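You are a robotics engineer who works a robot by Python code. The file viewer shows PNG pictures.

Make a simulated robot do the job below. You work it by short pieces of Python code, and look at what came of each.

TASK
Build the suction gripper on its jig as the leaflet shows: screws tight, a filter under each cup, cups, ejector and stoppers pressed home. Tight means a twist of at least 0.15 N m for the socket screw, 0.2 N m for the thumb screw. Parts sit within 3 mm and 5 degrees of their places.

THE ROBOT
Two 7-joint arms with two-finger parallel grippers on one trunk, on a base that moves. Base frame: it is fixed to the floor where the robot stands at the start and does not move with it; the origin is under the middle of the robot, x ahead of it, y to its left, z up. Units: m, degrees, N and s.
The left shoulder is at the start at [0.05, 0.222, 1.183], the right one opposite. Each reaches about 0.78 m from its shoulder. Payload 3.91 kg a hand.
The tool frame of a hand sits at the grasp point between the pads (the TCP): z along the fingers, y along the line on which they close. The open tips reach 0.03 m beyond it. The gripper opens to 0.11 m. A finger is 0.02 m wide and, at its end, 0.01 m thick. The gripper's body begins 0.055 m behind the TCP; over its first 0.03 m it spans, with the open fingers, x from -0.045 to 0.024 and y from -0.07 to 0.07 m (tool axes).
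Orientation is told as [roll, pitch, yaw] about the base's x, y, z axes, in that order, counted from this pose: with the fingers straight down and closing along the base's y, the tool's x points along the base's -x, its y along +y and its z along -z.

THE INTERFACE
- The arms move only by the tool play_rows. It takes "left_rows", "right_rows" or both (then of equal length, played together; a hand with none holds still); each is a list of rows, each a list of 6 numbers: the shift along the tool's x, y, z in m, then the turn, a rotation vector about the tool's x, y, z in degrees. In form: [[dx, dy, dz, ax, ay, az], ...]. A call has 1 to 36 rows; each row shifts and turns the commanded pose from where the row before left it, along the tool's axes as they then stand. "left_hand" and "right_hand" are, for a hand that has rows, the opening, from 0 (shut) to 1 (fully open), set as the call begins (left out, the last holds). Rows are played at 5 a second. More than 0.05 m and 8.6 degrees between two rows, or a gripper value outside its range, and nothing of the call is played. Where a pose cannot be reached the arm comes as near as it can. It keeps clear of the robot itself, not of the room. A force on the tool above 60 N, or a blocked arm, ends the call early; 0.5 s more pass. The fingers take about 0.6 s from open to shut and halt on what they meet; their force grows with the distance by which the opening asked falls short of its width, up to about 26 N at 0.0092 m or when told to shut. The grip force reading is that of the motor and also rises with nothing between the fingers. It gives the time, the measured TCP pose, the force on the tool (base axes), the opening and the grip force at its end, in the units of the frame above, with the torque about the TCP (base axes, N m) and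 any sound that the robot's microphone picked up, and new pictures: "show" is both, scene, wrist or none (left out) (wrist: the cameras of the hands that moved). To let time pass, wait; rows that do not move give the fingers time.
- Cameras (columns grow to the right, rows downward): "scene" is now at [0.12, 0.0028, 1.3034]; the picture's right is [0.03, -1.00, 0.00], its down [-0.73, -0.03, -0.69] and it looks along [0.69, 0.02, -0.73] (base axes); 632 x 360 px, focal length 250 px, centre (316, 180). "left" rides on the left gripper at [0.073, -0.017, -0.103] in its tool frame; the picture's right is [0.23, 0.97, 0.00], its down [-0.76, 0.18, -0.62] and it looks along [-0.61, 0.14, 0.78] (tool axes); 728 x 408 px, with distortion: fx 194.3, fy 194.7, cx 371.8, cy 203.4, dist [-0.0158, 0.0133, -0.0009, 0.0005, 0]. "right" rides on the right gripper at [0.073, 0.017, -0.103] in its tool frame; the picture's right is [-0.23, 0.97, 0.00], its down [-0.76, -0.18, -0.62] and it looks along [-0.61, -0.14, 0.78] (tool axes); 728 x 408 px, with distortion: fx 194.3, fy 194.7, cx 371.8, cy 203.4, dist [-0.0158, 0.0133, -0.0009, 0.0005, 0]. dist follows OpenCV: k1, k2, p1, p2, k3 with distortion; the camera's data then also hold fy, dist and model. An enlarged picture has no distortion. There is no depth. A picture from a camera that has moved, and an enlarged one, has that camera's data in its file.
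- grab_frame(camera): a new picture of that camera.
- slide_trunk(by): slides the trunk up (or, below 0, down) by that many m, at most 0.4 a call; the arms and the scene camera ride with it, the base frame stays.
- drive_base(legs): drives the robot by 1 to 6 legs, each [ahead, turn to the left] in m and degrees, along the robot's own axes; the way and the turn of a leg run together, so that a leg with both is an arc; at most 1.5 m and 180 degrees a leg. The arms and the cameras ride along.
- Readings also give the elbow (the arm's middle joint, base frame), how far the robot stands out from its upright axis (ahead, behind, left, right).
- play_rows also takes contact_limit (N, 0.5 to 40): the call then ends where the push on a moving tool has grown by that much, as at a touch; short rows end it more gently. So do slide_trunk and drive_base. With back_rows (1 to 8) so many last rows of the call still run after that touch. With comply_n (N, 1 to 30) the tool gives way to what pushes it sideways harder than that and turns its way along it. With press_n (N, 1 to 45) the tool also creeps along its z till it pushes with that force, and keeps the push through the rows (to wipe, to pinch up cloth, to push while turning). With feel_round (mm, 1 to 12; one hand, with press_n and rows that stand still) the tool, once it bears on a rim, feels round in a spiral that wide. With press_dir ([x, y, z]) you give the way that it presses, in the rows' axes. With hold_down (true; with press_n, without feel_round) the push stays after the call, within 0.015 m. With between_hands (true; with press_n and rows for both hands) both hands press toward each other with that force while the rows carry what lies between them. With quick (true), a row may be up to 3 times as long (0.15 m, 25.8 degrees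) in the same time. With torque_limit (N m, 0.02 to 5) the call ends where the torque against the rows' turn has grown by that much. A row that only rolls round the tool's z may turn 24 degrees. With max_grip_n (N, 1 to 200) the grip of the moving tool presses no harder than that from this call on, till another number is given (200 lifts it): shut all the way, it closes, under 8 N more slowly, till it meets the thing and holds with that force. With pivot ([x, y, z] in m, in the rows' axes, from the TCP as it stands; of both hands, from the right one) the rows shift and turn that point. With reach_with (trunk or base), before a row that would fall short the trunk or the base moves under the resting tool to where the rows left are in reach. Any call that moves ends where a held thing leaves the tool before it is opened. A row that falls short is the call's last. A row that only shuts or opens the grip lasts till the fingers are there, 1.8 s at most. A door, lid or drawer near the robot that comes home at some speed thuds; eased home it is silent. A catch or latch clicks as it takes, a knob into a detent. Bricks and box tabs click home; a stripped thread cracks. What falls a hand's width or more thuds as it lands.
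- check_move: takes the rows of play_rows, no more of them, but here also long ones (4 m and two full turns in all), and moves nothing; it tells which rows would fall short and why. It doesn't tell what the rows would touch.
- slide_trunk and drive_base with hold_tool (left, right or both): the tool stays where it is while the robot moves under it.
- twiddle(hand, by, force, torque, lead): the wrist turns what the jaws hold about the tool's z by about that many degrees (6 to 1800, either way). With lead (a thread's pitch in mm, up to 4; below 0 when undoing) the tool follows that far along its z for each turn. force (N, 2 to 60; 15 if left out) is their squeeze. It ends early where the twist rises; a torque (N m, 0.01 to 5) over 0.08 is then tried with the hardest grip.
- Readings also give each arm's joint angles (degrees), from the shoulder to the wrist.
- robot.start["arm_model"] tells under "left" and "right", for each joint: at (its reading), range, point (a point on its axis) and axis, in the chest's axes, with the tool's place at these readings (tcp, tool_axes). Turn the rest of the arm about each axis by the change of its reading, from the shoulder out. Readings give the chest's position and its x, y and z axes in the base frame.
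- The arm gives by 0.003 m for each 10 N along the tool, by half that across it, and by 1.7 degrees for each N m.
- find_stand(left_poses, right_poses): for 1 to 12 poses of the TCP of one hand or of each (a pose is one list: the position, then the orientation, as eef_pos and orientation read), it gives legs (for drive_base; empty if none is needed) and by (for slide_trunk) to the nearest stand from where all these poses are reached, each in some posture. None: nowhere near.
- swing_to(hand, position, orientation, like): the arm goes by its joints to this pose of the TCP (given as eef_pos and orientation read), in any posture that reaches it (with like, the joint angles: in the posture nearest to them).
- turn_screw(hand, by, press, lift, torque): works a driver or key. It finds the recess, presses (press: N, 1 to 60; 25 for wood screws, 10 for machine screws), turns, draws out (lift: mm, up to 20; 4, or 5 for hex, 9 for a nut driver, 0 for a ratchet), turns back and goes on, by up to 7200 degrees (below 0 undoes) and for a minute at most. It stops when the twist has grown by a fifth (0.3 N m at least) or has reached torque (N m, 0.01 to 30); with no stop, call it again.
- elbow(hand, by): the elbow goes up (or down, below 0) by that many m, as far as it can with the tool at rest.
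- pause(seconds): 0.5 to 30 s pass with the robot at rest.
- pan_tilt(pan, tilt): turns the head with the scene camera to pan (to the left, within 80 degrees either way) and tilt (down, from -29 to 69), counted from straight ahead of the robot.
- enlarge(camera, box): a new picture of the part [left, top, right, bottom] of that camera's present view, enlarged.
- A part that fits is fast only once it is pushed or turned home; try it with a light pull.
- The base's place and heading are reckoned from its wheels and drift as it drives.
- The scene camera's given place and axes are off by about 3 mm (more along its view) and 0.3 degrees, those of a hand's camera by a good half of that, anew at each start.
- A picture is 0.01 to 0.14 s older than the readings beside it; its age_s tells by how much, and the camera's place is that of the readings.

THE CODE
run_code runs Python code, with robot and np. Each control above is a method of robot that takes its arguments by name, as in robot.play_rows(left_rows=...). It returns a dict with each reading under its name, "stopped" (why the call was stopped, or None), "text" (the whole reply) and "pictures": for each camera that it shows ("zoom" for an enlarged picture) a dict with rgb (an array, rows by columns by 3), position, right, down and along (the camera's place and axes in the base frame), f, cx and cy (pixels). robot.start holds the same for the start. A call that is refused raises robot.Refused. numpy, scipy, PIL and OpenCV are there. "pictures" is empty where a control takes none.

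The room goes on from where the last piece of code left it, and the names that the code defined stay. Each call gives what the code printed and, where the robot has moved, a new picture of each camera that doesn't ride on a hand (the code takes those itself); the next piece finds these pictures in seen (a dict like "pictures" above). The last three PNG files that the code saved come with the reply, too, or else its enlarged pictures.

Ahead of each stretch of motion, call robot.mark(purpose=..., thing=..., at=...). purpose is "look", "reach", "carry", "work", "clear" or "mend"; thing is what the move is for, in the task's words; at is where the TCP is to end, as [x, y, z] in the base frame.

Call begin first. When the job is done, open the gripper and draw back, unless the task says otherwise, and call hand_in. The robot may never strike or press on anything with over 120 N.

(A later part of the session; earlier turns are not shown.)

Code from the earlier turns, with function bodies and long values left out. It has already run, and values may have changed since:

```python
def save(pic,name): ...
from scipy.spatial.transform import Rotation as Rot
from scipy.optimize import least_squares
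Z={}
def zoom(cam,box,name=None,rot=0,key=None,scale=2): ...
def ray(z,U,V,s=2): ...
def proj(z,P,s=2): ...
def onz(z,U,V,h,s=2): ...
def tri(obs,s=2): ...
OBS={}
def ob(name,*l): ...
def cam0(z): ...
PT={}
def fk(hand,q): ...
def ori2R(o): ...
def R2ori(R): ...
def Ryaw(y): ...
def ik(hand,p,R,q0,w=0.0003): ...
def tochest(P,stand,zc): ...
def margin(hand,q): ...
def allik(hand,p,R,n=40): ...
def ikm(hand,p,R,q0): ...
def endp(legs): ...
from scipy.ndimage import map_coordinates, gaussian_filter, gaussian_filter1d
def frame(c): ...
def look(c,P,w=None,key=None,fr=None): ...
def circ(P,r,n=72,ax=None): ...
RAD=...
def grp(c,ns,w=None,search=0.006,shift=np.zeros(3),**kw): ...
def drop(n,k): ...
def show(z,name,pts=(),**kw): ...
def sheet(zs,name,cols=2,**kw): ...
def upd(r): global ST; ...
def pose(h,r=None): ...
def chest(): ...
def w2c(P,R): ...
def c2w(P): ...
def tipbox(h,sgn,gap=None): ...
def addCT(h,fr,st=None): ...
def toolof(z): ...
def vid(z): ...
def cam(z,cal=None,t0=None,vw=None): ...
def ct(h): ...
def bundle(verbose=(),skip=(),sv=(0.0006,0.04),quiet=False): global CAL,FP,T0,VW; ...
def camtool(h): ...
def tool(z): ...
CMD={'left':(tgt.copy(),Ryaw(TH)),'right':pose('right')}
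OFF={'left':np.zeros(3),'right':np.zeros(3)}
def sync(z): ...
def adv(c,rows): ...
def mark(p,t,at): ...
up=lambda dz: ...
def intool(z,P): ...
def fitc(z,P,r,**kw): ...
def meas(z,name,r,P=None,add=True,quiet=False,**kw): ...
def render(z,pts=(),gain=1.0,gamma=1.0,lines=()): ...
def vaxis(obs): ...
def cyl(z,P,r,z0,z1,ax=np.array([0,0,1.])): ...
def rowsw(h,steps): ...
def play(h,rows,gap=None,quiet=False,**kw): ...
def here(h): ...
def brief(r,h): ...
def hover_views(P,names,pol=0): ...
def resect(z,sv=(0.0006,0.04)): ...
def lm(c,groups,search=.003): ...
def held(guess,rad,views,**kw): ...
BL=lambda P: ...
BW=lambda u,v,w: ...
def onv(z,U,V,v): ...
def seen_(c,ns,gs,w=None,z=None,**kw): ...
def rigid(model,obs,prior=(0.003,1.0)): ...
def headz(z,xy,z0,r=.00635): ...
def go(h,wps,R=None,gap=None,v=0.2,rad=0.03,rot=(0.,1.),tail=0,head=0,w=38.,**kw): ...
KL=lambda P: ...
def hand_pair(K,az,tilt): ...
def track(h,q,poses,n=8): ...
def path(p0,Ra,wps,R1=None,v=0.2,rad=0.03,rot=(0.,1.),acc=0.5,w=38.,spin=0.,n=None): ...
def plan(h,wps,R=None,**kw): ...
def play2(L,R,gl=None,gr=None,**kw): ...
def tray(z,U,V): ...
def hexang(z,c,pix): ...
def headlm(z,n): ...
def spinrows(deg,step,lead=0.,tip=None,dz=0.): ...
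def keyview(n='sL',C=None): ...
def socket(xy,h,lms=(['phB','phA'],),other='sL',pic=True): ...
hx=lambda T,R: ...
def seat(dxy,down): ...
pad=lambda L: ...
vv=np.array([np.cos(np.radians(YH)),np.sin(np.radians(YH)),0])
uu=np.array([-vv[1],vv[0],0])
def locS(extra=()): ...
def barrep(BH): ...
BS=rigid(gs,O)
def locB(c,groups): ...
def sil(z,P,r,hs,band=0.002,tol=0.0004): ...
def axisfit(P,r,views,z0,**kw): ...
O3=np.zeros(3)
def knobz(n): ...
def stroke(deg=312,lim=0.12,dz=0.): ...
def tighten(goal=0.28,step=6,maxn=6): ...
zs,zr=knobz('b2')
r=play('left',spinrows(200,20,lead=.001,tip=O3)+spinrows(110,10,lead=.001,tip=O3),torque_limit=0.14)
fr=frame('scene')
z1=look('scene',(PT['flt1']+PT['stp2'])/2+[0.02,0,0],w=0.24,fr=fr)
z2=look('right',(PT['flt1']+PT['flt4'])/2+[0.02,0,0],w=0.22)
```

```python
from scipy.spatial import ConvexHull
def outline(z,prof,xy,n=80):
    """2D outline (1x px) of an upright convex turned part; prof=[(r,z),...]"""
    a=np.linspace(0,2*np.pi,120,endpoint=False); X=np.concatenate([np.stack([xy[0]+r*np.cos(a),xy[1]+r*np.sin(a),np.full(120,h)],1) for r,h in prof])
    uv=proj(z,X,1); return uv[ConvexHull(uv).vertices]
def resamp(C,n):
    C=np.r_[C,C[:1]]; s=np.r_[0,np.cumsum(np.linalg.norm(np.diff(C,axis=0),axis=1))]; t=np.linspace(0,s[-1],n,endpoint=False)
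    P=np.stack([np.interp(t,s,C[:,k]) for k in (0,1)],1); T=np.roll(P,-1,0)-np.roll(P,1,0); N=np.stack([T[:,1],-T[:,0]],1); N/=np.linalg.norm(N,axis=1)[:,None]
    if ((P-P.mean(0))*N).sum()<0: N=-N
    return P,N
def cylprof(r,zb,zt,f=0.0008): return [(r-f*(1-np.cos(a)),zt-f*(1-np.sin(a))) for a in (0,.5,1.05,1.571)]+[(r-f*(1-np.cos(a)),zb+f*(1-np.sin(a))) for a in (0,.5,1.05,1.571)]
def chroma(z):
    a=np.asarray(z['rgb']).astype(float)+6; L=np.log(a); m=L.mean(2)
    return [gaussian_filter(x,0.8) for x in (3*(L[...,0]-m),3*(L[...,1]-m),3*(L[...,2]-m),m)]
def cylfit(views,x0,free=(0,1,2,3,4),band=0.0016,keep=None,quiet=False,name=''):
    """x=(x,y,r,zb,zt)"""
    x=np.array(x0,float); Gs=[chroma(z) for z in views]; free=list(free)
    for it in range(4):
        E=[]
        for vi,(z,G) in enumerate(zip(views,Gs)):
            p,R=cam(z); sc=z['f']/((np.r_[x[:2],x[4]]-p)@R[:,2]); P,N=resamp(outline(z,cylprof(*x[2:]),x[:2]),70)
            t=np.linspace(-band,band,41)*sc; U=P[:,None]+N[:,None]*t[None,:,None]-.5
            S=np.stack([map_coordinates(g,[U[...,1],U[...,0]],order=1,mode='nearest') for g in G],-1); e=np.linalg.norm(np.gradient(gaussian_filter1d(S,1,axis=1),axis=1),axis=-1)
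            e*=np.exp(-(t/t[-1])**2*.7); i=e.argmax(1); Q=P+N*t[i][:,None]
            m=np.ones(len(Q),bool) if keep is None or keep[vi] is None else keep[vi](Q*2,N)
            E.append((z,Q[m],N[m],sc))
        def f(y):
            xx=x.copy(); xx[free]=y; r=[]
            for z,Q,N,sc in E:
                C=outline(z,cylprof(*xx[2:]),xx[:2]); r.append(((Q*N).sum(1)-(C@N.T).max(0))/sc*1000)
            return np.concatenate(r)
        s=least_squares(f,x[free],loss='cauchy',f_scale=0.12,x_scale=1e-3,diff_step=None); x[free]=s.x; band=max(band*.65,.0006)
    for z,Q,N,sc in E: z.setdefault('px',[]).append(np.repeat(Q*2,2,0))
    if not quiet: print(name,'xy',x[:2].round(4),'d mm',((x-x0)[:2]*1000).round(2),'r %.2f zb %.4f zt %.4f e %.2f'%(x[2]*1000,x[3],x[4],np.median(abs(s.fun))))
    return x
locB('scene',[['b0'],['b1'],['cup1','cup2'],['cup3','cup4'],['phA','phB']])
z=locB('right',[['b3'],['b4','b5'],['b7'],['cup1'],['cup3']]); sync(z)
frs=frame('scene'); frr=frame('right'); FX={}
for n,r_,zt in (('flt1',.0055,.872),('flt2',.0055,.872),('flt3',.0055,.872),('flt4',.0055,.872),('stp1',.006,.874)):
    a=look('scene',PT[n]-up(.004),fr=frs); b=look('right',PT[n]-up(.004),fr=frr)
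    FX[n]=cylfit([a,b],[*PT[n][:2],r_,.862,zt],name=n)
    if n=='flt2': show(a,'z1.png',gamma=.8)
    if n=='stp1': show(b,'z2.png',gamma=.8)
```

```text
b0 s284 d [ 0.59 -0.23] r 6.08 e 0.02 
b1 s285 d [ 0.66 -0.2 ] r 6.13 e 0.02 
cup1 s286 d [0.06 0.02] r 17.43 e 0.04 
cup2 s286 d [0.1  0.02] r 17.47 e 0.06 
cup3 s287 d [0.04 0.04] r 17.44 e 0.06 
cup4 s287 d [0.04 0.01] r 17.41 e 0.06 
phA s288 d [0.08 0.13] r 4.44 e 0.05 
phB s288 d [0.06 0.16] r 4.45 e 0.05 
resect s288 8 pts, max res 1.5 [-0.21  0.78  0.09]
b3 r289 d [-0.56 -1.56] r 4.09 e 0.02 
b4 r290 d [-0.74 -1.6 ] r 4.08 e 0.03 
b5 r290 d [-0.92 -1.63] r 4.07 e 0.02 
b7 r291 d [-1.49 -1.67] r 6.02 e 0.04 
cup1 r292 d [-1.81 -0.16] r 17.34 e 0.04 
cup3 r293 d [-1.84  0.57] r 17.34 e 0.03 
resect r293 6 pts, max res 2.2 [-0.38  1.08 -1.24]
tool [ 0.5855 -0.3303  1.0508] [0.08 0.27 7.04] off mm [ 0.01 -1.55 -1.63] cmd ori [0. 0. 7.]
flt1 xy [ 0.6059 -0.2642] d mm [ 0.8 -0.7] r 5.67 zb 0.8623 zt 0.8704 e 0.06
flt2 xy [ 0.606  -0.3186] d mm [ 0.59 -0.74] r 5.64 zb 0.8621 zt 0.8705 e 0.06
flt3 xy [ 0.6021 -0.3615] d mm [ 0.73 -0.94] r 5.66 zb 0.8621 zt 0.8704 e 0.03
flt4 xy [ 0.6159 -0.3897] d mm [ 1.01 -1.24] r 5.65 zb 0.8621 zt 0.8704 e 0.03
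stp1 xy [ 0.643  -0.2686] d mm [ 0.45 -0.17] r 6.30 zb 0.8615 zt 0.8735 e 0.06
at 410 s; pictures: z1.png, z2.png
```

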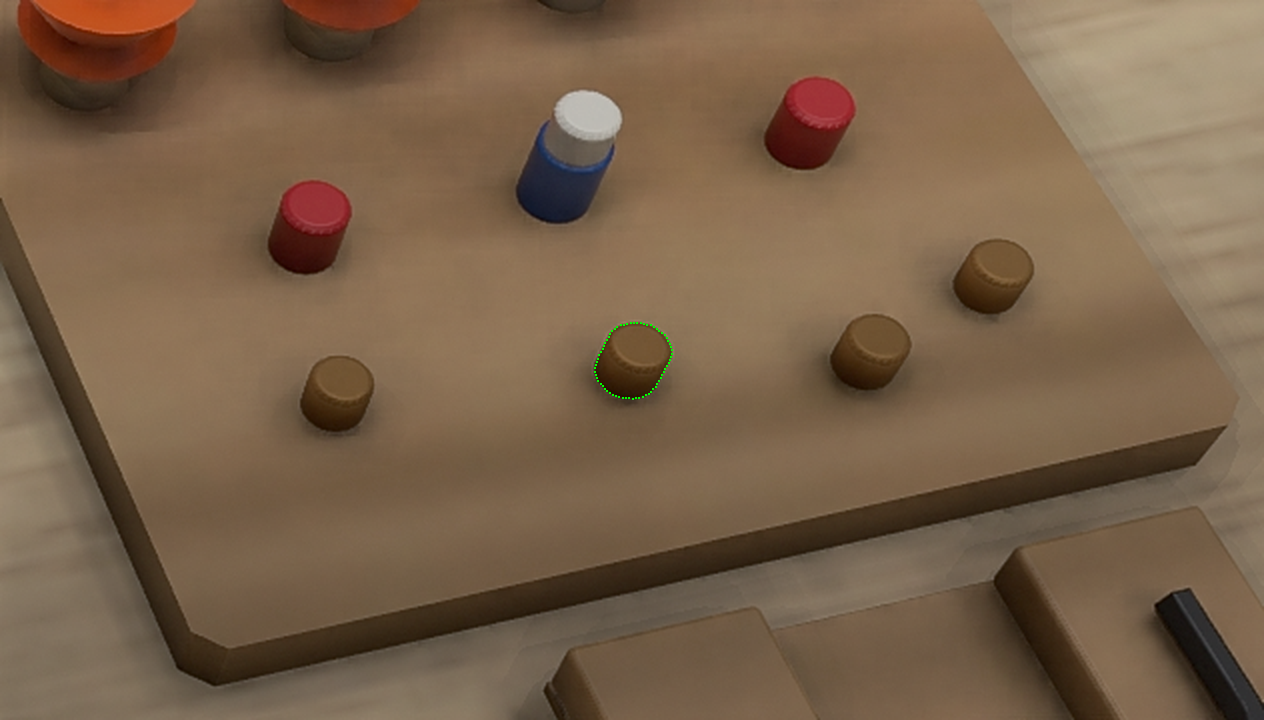

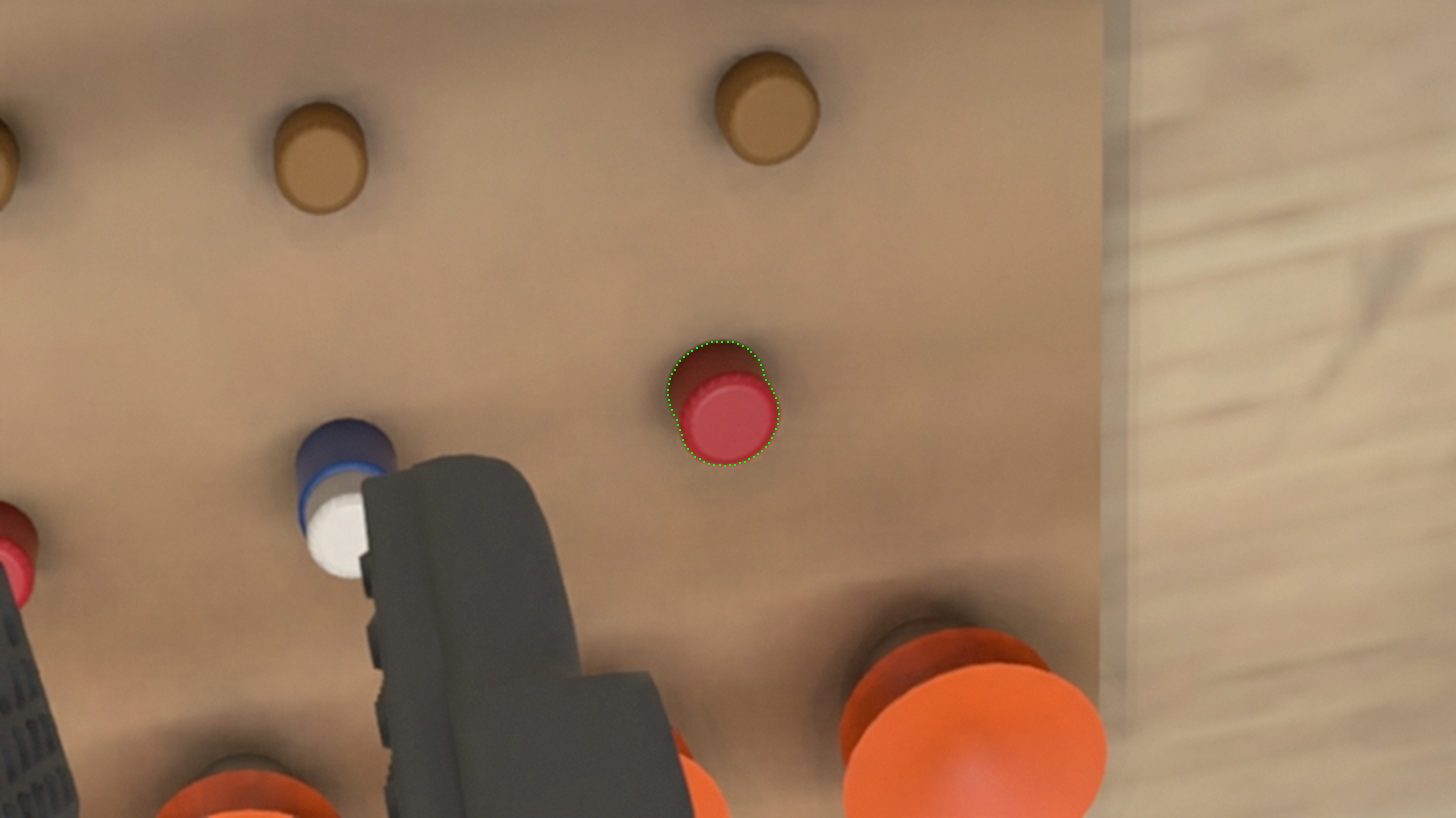

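```python
for n in ('flt1','flt2','flt3','flt4'): PT[n]=np.r_[FX[n][:2],0.8703]
def visible(h,P,R,pts,g=0.03):
    t,Q=camtool(h); out=[]
    for X in pts:
        x=R.T@(X-P); q=(x-t)@Q
        ok=q[2]>0.02 and abs(q[0]/q[2])<1.65 and abs(q[1]/q[2])<0.92
        L=t+np.linspace(0.02,1,300)[:,None]*(x-t)
        body=(L[:,0]>-.05)&(L[:,0]<.028)&(abs(L[:,1])<.076)&(L[:,2]>-.1)&(L[:,2]<-.052)
        fing=(abs(L[:,0])<.015)&(abs(L[:,1])>g/2-.003)&(abs(L[:,1])<g/2+.02)&(L[:,2]>-.055)&(L[:,2]<.033)
        out.append(ok and not body.any() and not fing.any())
    return np.array(out)
pts=[PT[n]+up(h) for n in ('b0','b1','b3','b4','b5','b7','b8') for h in (0,.02)]
res=[]
for yaw in range(180,380,10):
    for x in np.arange(0.5,0.74,0.03):
        for y in (0.11,0.14):
            for z_ in (1.04,1.07,1.10):
                v=visible('left',np.array([x,y,z_]),Ryaw(yaw),pts,0.034); res.append((v.sum(),yaw,round(x,2),y,z_,''.join('1' if k else '0' for k in v)))
res.sort(key=lambda r:(-r[0],r[1])); print(*res[:25],sep='\n')
for n in ('b0','b1','b4','b7','b8'):
    rows=plan('right',[PT[n]+up(.08),PT[n]+up(.032)],7.)
    print(n,robot.check_move(right_rows=rows)['text'][:200])
```

```text
(np.int64(12), 180, np.float64(0.56), 0.11, 1.1, '11111111111100')
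(np.int64(12), 180, np.float64(0.56), 0.14, 1.1, '11111111111100')
(np.int64(12), 180, np.float64(0.59), 0.11, 1.1, '00111111111111')
(np.int64(12), 180, np.float64(0.59), 0.14, 1.1, '00111111111111')
(np.int64(12), 190, np.float64(0.56), 0.11, 1.1, '00111111111111')
(np.int64(12), 190, np.float64(0.56), 0.14, 1.1, '00111111111111')
(np.int64(12), 200, np.float64(0.53), 0.11, 1.1, '00111111111111')
(np.int64(11), 180, np.float64(0.62), 0.11, 1.1, '00101111111111')
(np.int64(11), 180, np.float64(0.62), 0.14, 1.1, '00101111111111')
(np.int64(11), 190, np.float64(0.5), 0.11, 1.1, '11111111111000')
(np.int64(11), 190, np.float64(0.5), 0.14, 1.1, '11111111111000')
(np.int64(11), 190, np.float64(0.53), 0.11, 1.1, '10111111111100')
(np.int64(11), 190, np.float64(0.53), 0.14, 1.1, '10111111111100')
(np.int64(11), 200, np.float64(0.5), 0.11, 1.1, '10111111111100')
(np.int64(11), 200, np.float64(0.53), 0.14, 1.1, '00101111111111')
(np.int64(11), 210, np.float64(0.5), 0.11, 1.1, '00101111111111')
(np.int64(10), 180, np.float64(0.5), 0.11, 1.07, '11111111110000')
(np.int64(10), 180, np.float64(0.5), 0.11, 1.1, '11111111110000')
(np.int64(10), 180, np.float64(0.5), 0.14, 1.1, '11111111110000')
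(np.int64(10), 180, np.float64(0.53), 0.11, 1.07, '11111111110000')
(np.int64(10), 180, np.float64(0.53), 0.11, 1.1, '11111111110000')
(np.int64(10), 180, np.float64(0.53), 0.14, 1.07, '11111111110000')
(np.int64(10), 180, np.float64(0.53), 0.14, 1.1, '11111111110000')
(np.int64(10), 180, np.float64(0.56), 0.11, 1.07, '00111111111100')
(np.int64(10), 180, np.float64(0.59), 0.11, 1.07, '00101111111110')
b0 right hand would fall short: row 6, 7, 8 (row 6: the arm would meet the other arm; short by 0.024 m and 0.0 degrees; another posture of the arm reaches the last pose; with reach_with the robot looks f
b1 right hand would fall short: row 5, 6, 7, 8 (row 5: the arm would meet the other arm; short by 0.02 m and 0.0 degrees; the last pose is in reach with the trunk moved by -0.35 m; with reach_with the ro
b4 right hand would fall short: row 5, 6, 7, 8 (row 5: the arm would meet the other arm; short by 0.019 m and 0.0 degrees; the last pose is in reach with the trunk moved by -0.25 m; with reach_with the r
b7 right hand would fall short: row 6, 7, 8, 9, 10 (row 6: the arm would meet the other arm; short by 0.016 m and 0.0 degrees; another posture of the arm reaches the last pose; with reach_with the robot 
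b8 every row is in reach
at 410 s; pictures: scene
```

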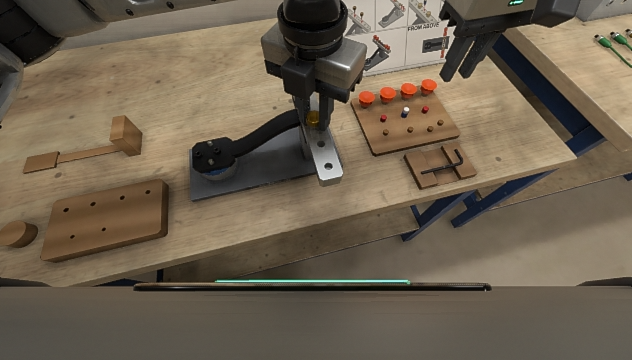

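```python
res=[]
def Rpark(yaw,tilt): return Rot.from_rotvec(-vv*np.radians(tilt)).as_matrix()@Ryaw(yaw)
print(Rpark(187,25)[:,2])
for yaw in (170,180,187,195,205):
  for tilt in (10,15,20,25,30):
    for x in np.arange(0.52,0.66,0.015):
        for y in (0.11,0.13):
            for z_ in (1.05,1.07,1.09):
                v=visible('left',np.array([x,y,z_]),Rpark(yaw,tilt),pts,0.034)
                if v.all(): res.append((tilt,yaw,round(float(x),3),y,z_))
res.sort(); print(len(res)); print(*res[:40],sep='\n')
```

```text
[ 0.0501 -0.4196 -0.9063]
87
(10, 170, 0.625, 0.13, 1.09)
(10, 180, 0.58, 0.13, 1.09)
(10, 187, 0.55, 0.13, 1.09)
(10, 195, 0.52, 0.11, 1.09)
(10, 195, 0.52, 0.13, 1.09)
(15, 170, 0.625, 0.11, 1.09)
(15, 170, 0.625, 0.13, 1.09)
(15, 180, 0.58, 0.13, 1.07)
(15, 180, 0.58, 0.13, 1.09)
(15, 180, 0.595, 0.11, 1.09)
(15, 180, 0.595, 0.13, 1.09)
(15, 187, 0.55, 0.13, 1.07)
(15, 187, 0.55, 0.13, 1.09)
(15, 187, 0.565, 0.11, 1.09)
(15, 187, 0.565, 0.13, 1.09)
(15, 195, 0.52, 0.13, 1.07)
(15, 195, 0.52, 0.13, 1.09)
(15, 195, 0.535, 0.11, 1.09)
(15, 195, 0.535, 0.13, 1.09)
(20, 170, 0.61, 0.13, 1.09)
(20, 170, 0.625, 0.11, 1.07)
(20, 170, 0.625, 0.11, 1.09)
(20, 170, 0.625, 0.13, 1.07)
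(20, 170, 0.625, 0.13, 1.09)
(20, 170, 0.64, 0.11, 1.09)
(20, 170, 0.64, 0.13, 1.09)
(20, 180, 0.58, 0.13, 1.05)
(20, 180, 0.58, 0.13, 1.07)
(20, 180, 0.58, 0.13, 1.09)
(20, 180, 0.595, 0.11, 1.09)
(20, 180, 0.595, 0.13, 1.07)
(20, 180, 0.595, 0.13, 1.09)
(20, 180, 0.61, 0.13, 1.09)
(20, 187, 0.55, 0.13, 1.05)
(20, 187, 0.55, 0.13, 1.07)
(20, 187, 0.565, 0.11, 1.07)
(20, 187, 0.565, 0.13, 1.07)
(20, 187, 0.565, 0.13, 1.09)
(20, 195, 0.52, 0.13, 1.05)
(20, 195, 0.52, 0.13, 1.07)
at 410 s; pictures: none, as the robot has not moved
```

```python
p=here('left'); LP=np.array([0.58,0.13,1.07])
Lr=plan('left',[p+up(.05),LP],Rpark(180,20),rad=0.028,rot=(0.12,1),v=0.2)
GF=lambda n:np.r_[PT[n][:2],0.8621+0.0042+0.030]
OFF['right']=np.array([0.0,-0.0012,-0.0016])
Rr_=plan('right',[GF('flt1')+up(.05),GF('flt1')+up(.012)],7.,rad=0.04,v=0.15)
n=max(len(Lr),len(Rr_)); chk=robot.check_move(left_rows=Lr+[[0]*6]*(n-len(Lr)),right_rows=Rr_+[[0]*6]*(n-len(Rr_)))['text']; print(len(Lr),len(Rr_),chk); assert 'short' not in chk
mark('clear','thumb screw',LP)
play('left',[[0]*6],gap=0.036,quiet=True)
mark('reach','filter',GF('flt1'))
play2(Lr,Rr_,gr=0.0185)
zl=look('left',PT['b4'],w=0.42); show(zl,'z1.png',[PT['b%d'%i] for i in range(9)],gamma=.8)
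zr=look('right',PT['flt1']+[.02,0,0],w=0.25); show(zr,'z2.png',[PT[n] for n in 'flt1 flt2 stp1 ej cup1 cup2'.split()],gamma=.8)
```

```text
11 8 every row is in reach
t 412.8 left [0.579, 0.1304, 1.0697] [20.0, 2.7, -179.5] F [0.1, 0.7, 0.4] T [-0.03, 0.01, 0.02] gap 0.0361 grip 0.0 q [82.3, 73.1, -66.7, 122.9, 105.2, -86.2, -121.4] chest z 1.1795
   >> left joints allow a turn about the tool's z of: [50.0, -290.0] | right joints allow a turn about the tool's z of: [320.0, -40.0]
t 412.8 right [0.6043, -0.2643, 0.9077] [0.0, 0.1, 6.9] F [-0.4, 0.0, -0.5] T [-0.03, 0.04, 0.02] gap 0.0188 grip 0.0 q [83.6, 38.5, -96.9, 100.0, -96.8, 80.2, -132.1] chest z 1.1795
   >> left joints allow a turn about the tool's z of: [50.0, -290.0] | right joints allow a turn about the tool's z of: [320.0, -40.0]
at 413 s; pictures: scene, z1.png, z2.png
```

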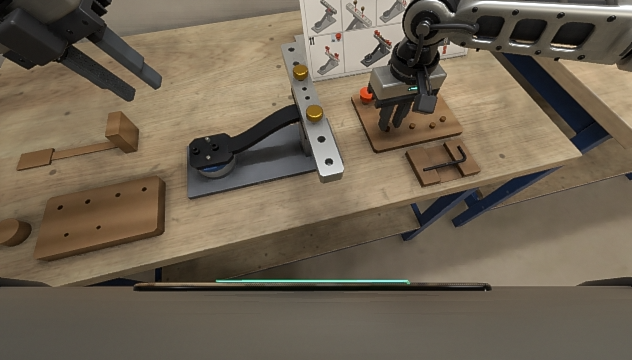

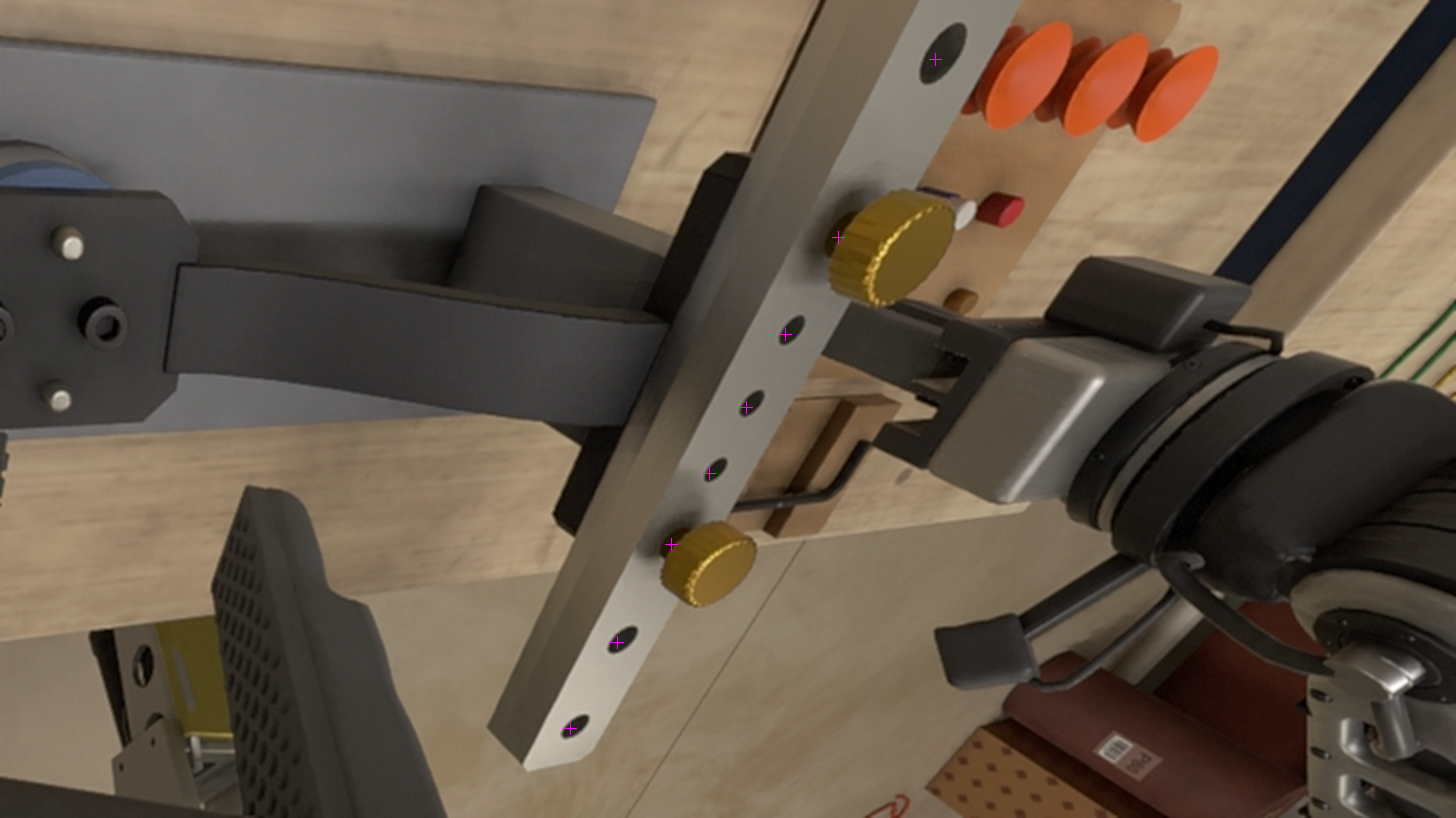

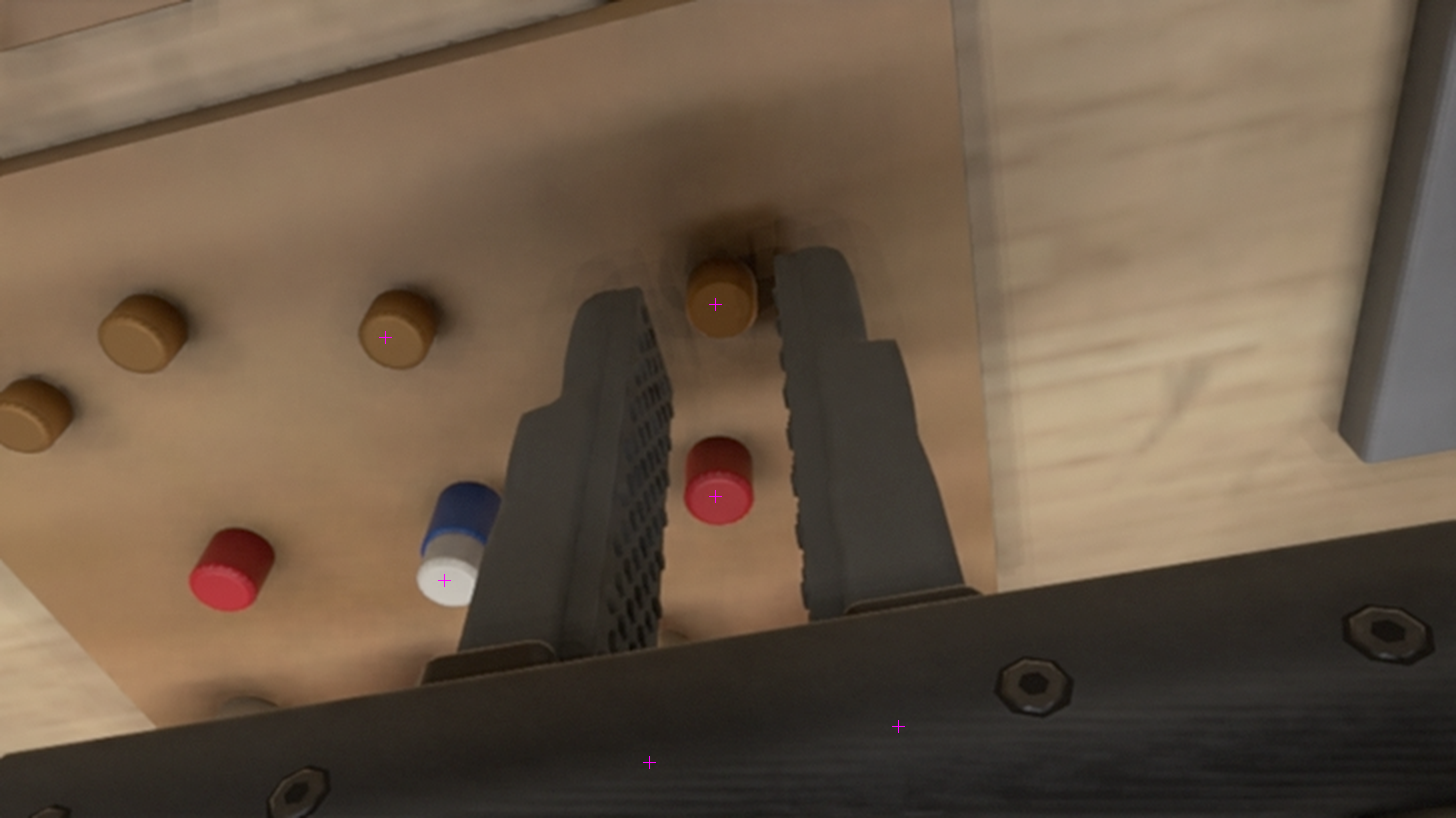

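```python
DIM={n:(0.00565,0.8621,0.8704) for n in ('flt1','flt2','flt3','flt4')}; DIM['stp1']=DIM['stp2']=(0.0063,0.8615,0.8735)
for n in FX: PT[n]=np.r_[FX[n][:2],(DIM[n][1]+DIM[n][2])/2]; OBS[n]=[]
def pinobs(z,n,add=True):
    x0=np.r_[PT[n][:2],DIM[n]]; x=cylfit([z],x0,free=(0,1),band=.0025,name=n+' '+z['key'])
    if add: OBS[n]=[o for o in OBS.get(n,[]) if o[0]!=z['key']]+[(z['key'],*proj(z,np.r_[x[:2],PT[n][2]]))]
    return np.r_[x[:2],PT[n][2]]
def locR(ns):
    fr=frame('right')
    for n in ns: z=look('right',PT[n],fr=fr); pinobs(z,n)
    resect(z); sync(z); return z
z=locR(['flt1','flt2','flt3','flt4','stp1'])
zb=look('right',PT['stp2']-up(.006)); 
fr=frame('scene')
for ns in (['phA','phB'],):
    z_=look('scene',np.mean([PT[n] for n in ns],0),fr=fr)
    for n in ns: meas(z_,n,RAD[n],search=.003,band=.0006)
z_=look('scene',PT['sR'],fr=fr); headlm(z_,'sL'); headlm(z_,'sR')
for n in ('flt2','flt3','flt4'): z_=look('scene',PT[n],fr=fr); pinobs(z_,n)
resect(z_)
fr=frame('left'); z_=look('left',PT['sR'],fr=fr); headlm(z_,'sL'); headlm(z_,'sR')
z_=look('left',PT['cup3'],fr=fr)
for n in ('cup2','cup3','cup4'): meas(z_,n,RAD[n],search=.004,band=.0006,pol=0)
resect(z_)
gs={n:PT[n].copy() for n in BS}; O=[]
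for c,gr_ in (('scene',[['b0'],['b1'],['b4','b5'],['b7','b8']]),('left',[['b0','b1'],['b3','b4','b5'],['b7'],['b8']])):
    for ns in gr_:
        try: o,_=seen_(c,ns,gs,search=.002,pol=1); O+=o
        except Exception as e: print(c,ns,e)
BS2=rigid(gs,O); barrep(BS2)
```

```text
flt1 r306 xy [ 0.6067 -0.2632] d mm [0.81 0.97] r 5.65 zb 0.8621 zt 0.8704 e 0.07
flt2 r307 xy [ 0.6067 -0.3177] d mm [0.76 0.95] r 5.65 zb 0.8621 zt 0.8704 e 0.04
flt3 r308 xy [ 0.6029 -0.3605] d mm [0.83 0.99] r 5.65 zb 0.8621 zt 0.8704 e 0.07
flt4 r309 xy [ 0.6167 -0.3887] d mm [0.8  1.03] r 5.65 zb 0.8621 zt 0.8704 e 0.07
stp1 r310 xy [ 0.6438 -0.2678] d mm [0.77 0.73] r 6.30 zb 0.8615 zt 0.8735 e 0.04
resect r310 5 pts, max res 1.1 [-0.91 -0.49 -0.62]
tool [ 0.6052 -0.2642  0.9076] [0.04 0.25 6.95] off mm [-0.67 -1.19 -2.25] cmd ori [-0.  0.  7.]
phA s312 d [0.05 0.21] r 4.46 e 0.05 
phB s312 d [0.04 0.24] r 4.48 e 0.03 
sL s313 [-0.1  -0.09] r 6.28 e 0.05
sR s313 [-0.11 -0.15] r 6.26 e 0.06
flt2 s314 xy [ 0.6063 -0.3186] d mm [0.35 0.06] r 5.65 zb 0.8621 zt 0.8704 e 0.03
flt3 s315 xy [ 0.6024 -0.3614] d mm [0.3  0.05] r 5.65 zb 0.8621 zt 0.8704 e 0.04
flt4 s316 xy [ 0.6161 -0.3896] d mm [0.27 0.11] r 5.65 zb 0.8621 zt 0.8704 e 0.04
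resect s316 7 pts, max res 1.0 [-0.3   0.11 -0.05]
sL l317 [ 0.21 -1.36] r 6.24 e 0.06
sR l317 [ 0.13 -1.39] r 6.25 e 0.05
cup2 l318 d [ 1.1  -1.52] r 17.54 e 0.08 
cup3 l318 d [ 1.17 -1.56] r 17.50 e 0.10 
cup4 l318 d [ 1.18 -1.74] r 17.46 e 0.10 
resect l318 5 pts, max res 1.0 [-1.19 -0.05  0.06]
b0 s319 [ 0.42 -0.05] r 6.07 e 0.03 
b1 s320 [ 0.43 -0.04] r 6.07 e 0.03 
b4 s321 [0.45 0.02] r 4.04 e 0.04 
b5 s321 [0.44 0.02] r 4.04 e 0.03 
b7 s322 [0.46 0.05] r 6.07 e 0.03 
b8 s322 [0.54 0.09] r 6.03 e 0.05 
b0 l323 [0.95 0.52] r 5.86 e 0.13 
b1 l323 [0.85 0.42] r 5.92 e 0.09 
b3 l324 [0.73 0.31] r 3.96 e 0.07 
b4 l324 [0.72 0.3 ] r 4.00 e 0.08 
b5 l324 [0.73 0.3 ] r 4.03 e 0.06 
b7 l325 [0.66 0.26] r 6.06 e 0.04 
b8 l326 [0.71 0.18] r 6.09 e 0.04 
rigid: shift [ 0.66  0.   -0.2 ] turn [ 0.01 -0.07  0.03] res mm [-0.04 -0.04 -0.03 -0.01  0.   -0.   -0.01 -0.02 -0.01 -0.04  0.01 -0.02  0.05 -0.06  0.01 -0.05 -0.01 -0.03 -0.   -0.01 -0.01  0.03  0.01  0.03 -0.05  0.11]
centre off v,u,z mm [ 1.04 -0.24 21.58] yaw err 0.17 pitch 0.08
at 413 s; pictures: 845_zoom.png, 847_zoom.png, 849_zoom.png
```

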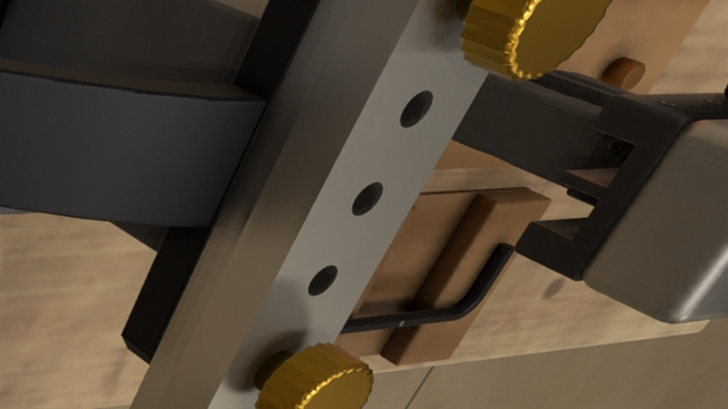

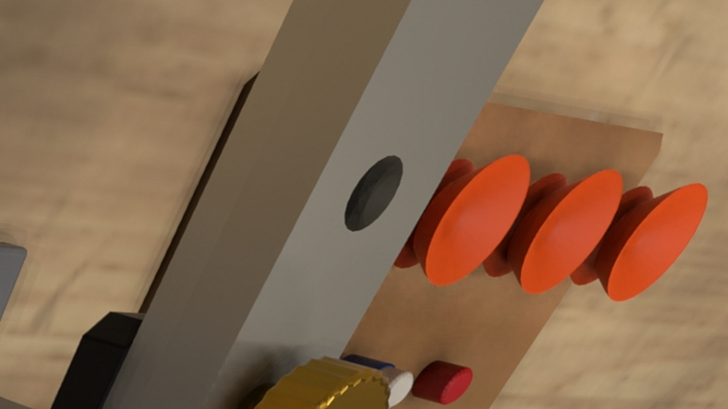

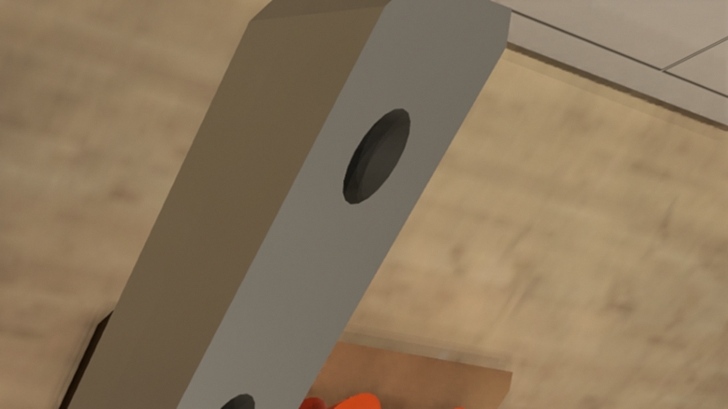

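```python
for n in BS: PT[n]=gs[n]+np.array([0.00055,0.0,-0.00005]); OBS[n]=[]
ZB=PT['b4'][2]
g=GF('flt1'); mark('reach','filter',g)
go('right',[g+up(.004),g],v=0.05,rad=0.004)
play('right',[[0]*6],gap=0,max_grip_n=12)
z=locR(['flt2','flt3','flt4','stp1'])
zr=look('right',PT['flt1']); show(zr,'z1.png',[PT['flt1']],gamma=.7); Pf=pinobs(zr,'flt1',add=False); print(intool(zr,Pf)*1000)
zs=look('scene',PT['flt1']); show(zs,'z2.png',[PT['flt1']],gamma=.7)
```

```text
t 413.6 right [0.6053, -0.2647, 0.897] [0.1, 0.1, 6.9] F [0.3, -0.2, -0.3] T [-0.02, 0.02, 0.02] gap 0.0188 grip 0.0 q [82.4, 38.1, -97.5, 99.0, -97.7, 79.1, -132.5] chest z 1.1795
   >> right joints allow a turn about the tool's z of: [310.0, -40.0]
t 414.6 right [0.6049, -0.265, 0.8971] [0.1, 0.1, 6.9] F [-0.2, -0.2, 0.5] T [-0.01, 0.0, -0.01] gap 0.0103 grip 10.4 q [82.4, 38.2, -97.5, 99.2, -97.8, 79.1, -132.4] chest z 1.1795
   >> right joints allow a turn about the tool's z of: [310.0, -40.0]
flt2 r327 xy [ 0.6054 -0.3201] d mm [-0.53 -1.51] r 5.65 zb 0.8621 zt 0.8704 e 0.06
flt3 r328 xy [ 0.6015 -0.3631] d mm [-0.52 -1.59] r 5.65 zb 0.8621 zt 0.8704 e 0.07
flt4 r329 xy [ 0.6153 -0.3913] d mm [-0.55 -1.63] r 5.65 zb 0.8621 zt 0.8704 e 0.07
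stp1 r330 xy [ 0.6425 -0.2702] d mm [-0.5  -1.58] r 6.30 zb 0.8615 zt 0.8735 e 0.05
resect r330 4 pts, max res 0.4 [1.52 0.25 0.29]
tool [ 0.6057 -0.2643  0.8963] [0.02 0.28 6.94] off mm [-0.88 -1.35 -2.28] cmd ori [-0.  0.  7.]
flt1 r331 xy [ 0.6058 -0.2642] d mm [-0.05 -0.06] r 5.65 zb 0.8621 zt 0.8704 e 0.09
[-0.3166  0.0703 30.0234]
at 415 s; pictures: scene, z1.png, z2.png
```

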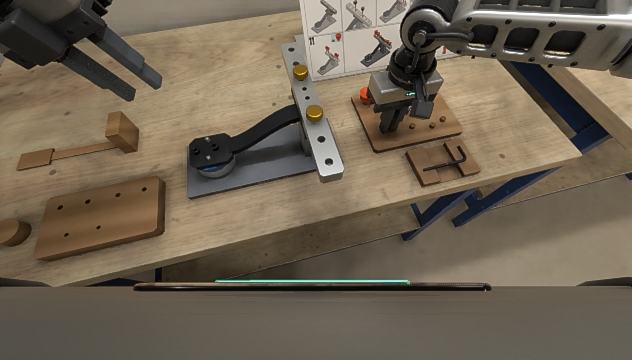

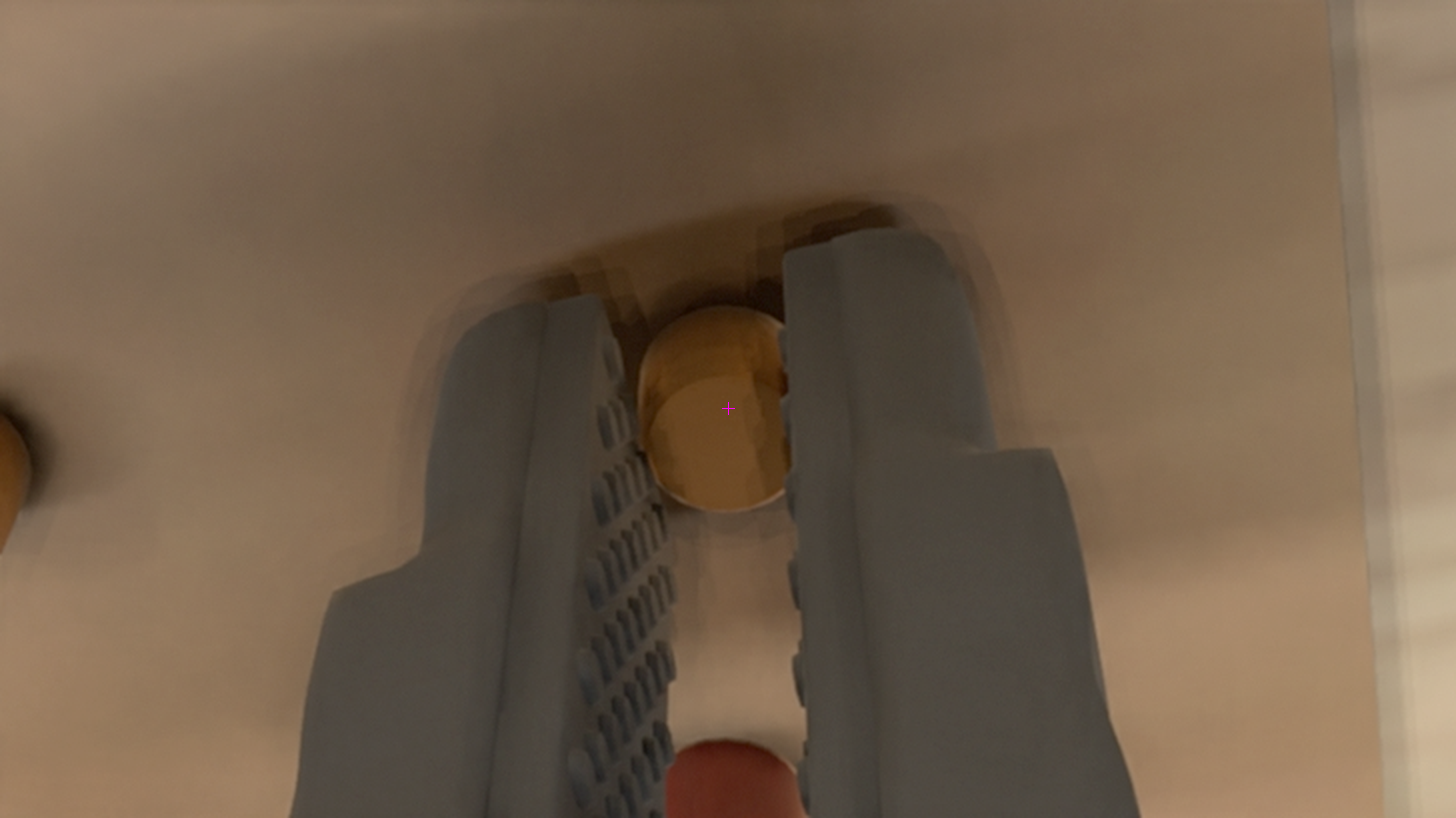

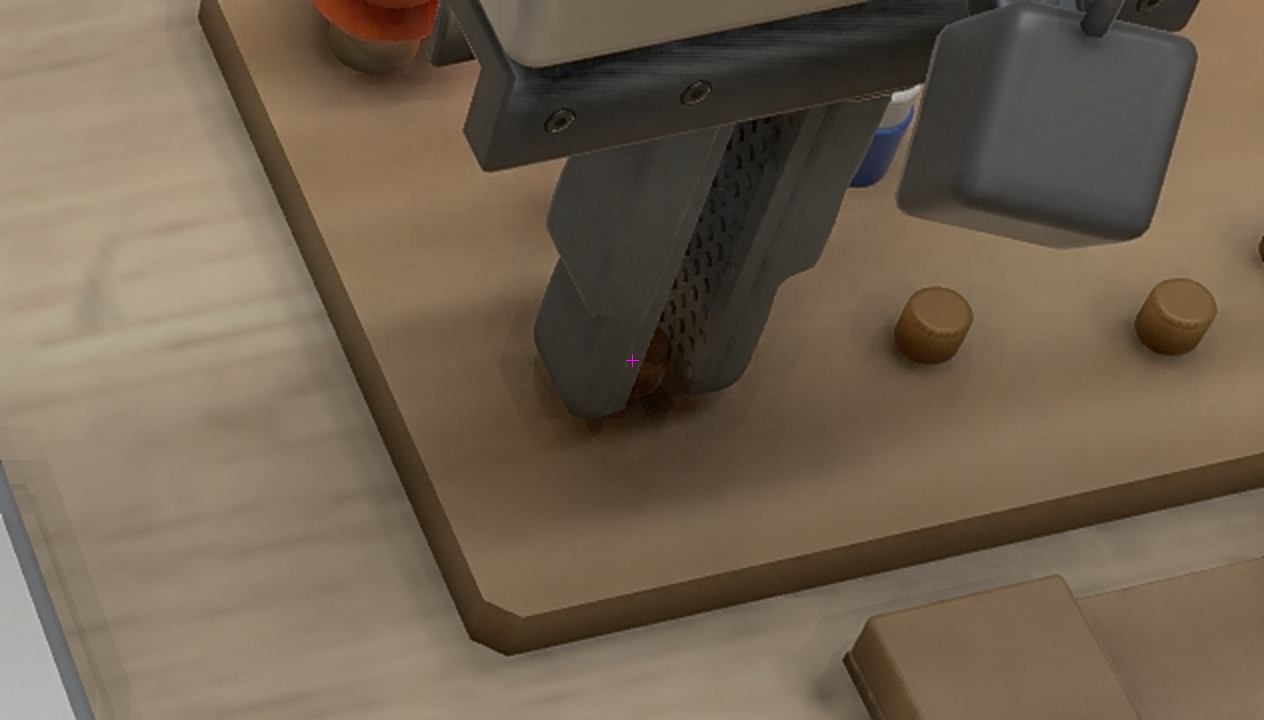

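```python
FT=intool(zr,Pf)
def carry(thing,port,drop,tl,yaw=7.,lift=0.06,clear=0.006,OFFN=None,over=0.02,v=0.22):
    """drop: TCP to the part's lower end; tl: part's axis in the tool (x,y)"""
    p=here('right'); H=PT[port]+up(drop+clear)-Ryaw(yaw)@np.r_[tl[:2],0]
    Hc=H+(OFF['right']-OFFN if OFFN is not None else 0)
    rows=plan('right',[p+up(lift),Hc-uu*0.07+up(over),Hc+up(over),Hc],yaw,rad=[min(0.03,lift*.5),0.06,over*.85],v=v,rot=(0.15,0.9),w=41.)
    chk=robot.check_move(right_rows=rows)['text']; print(len(rows),chk); assert 'short' not in chk
    c=CMD['right']; L=[]
    for r in rows: c=adv(c,[r]); L.append((c[0]+OFF['right']).round(3).tolist())
    return H,rows,L
H,rows,L=carry('filter','b7',0.0342,FT); print(L)
mark('carry','filter',H)
play('right',rows+[[0]*6])
P=PT['b7']
zr=look('right',P+up(.006)); zs=look('scene',P+up(.006)); zl=look('left',P+up(.006))
pts=[P+up(h) for h in (0,.006,.014)]
show(zr,'z1.png',pts,gamma=.7);show(zs,'z2.png',pts,gamma=.7); show(zl,'z3.png',pts,gamma=.7)
```

```text
14 every row is in reach
[[0.606, -0.264, 0.907], [0.606, -0.264, 0.931], [0.609, -0.26, 0.95], [0.616, -0.251, 0.967], [0.628, -0.234, 0.982], [0.647, -0.209, 1.004], [0.662, -0.188, 1.021], [0.673, -0.17, 1.033], [0.679, -0.151, 1.042], [0.682, -0.133, 1.047], [0.68, -0.113, 1.047], [0.678, -0.095, 1.045], [0.677, -0.089, 1.035], [0.677, -0.088, 1.027]]
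t 417.8 right [0.6771, -0.0887, 1.0274] [0.0, 0.1, 6.9] F [1.1, -0.2, -0.2] T [0.02, -0.03, 0.01] gap 0.0103 grip 10.0 q [94.3, 2.7, -89.7, 66.7, -86.1, 92.3, -130.4] chest z 1.1818
   >> right joints allow a turn about the tool's z of: [300.0, -40.0]
at 418 s; pictures: scene, z1.png, z2.png, z3.png
```

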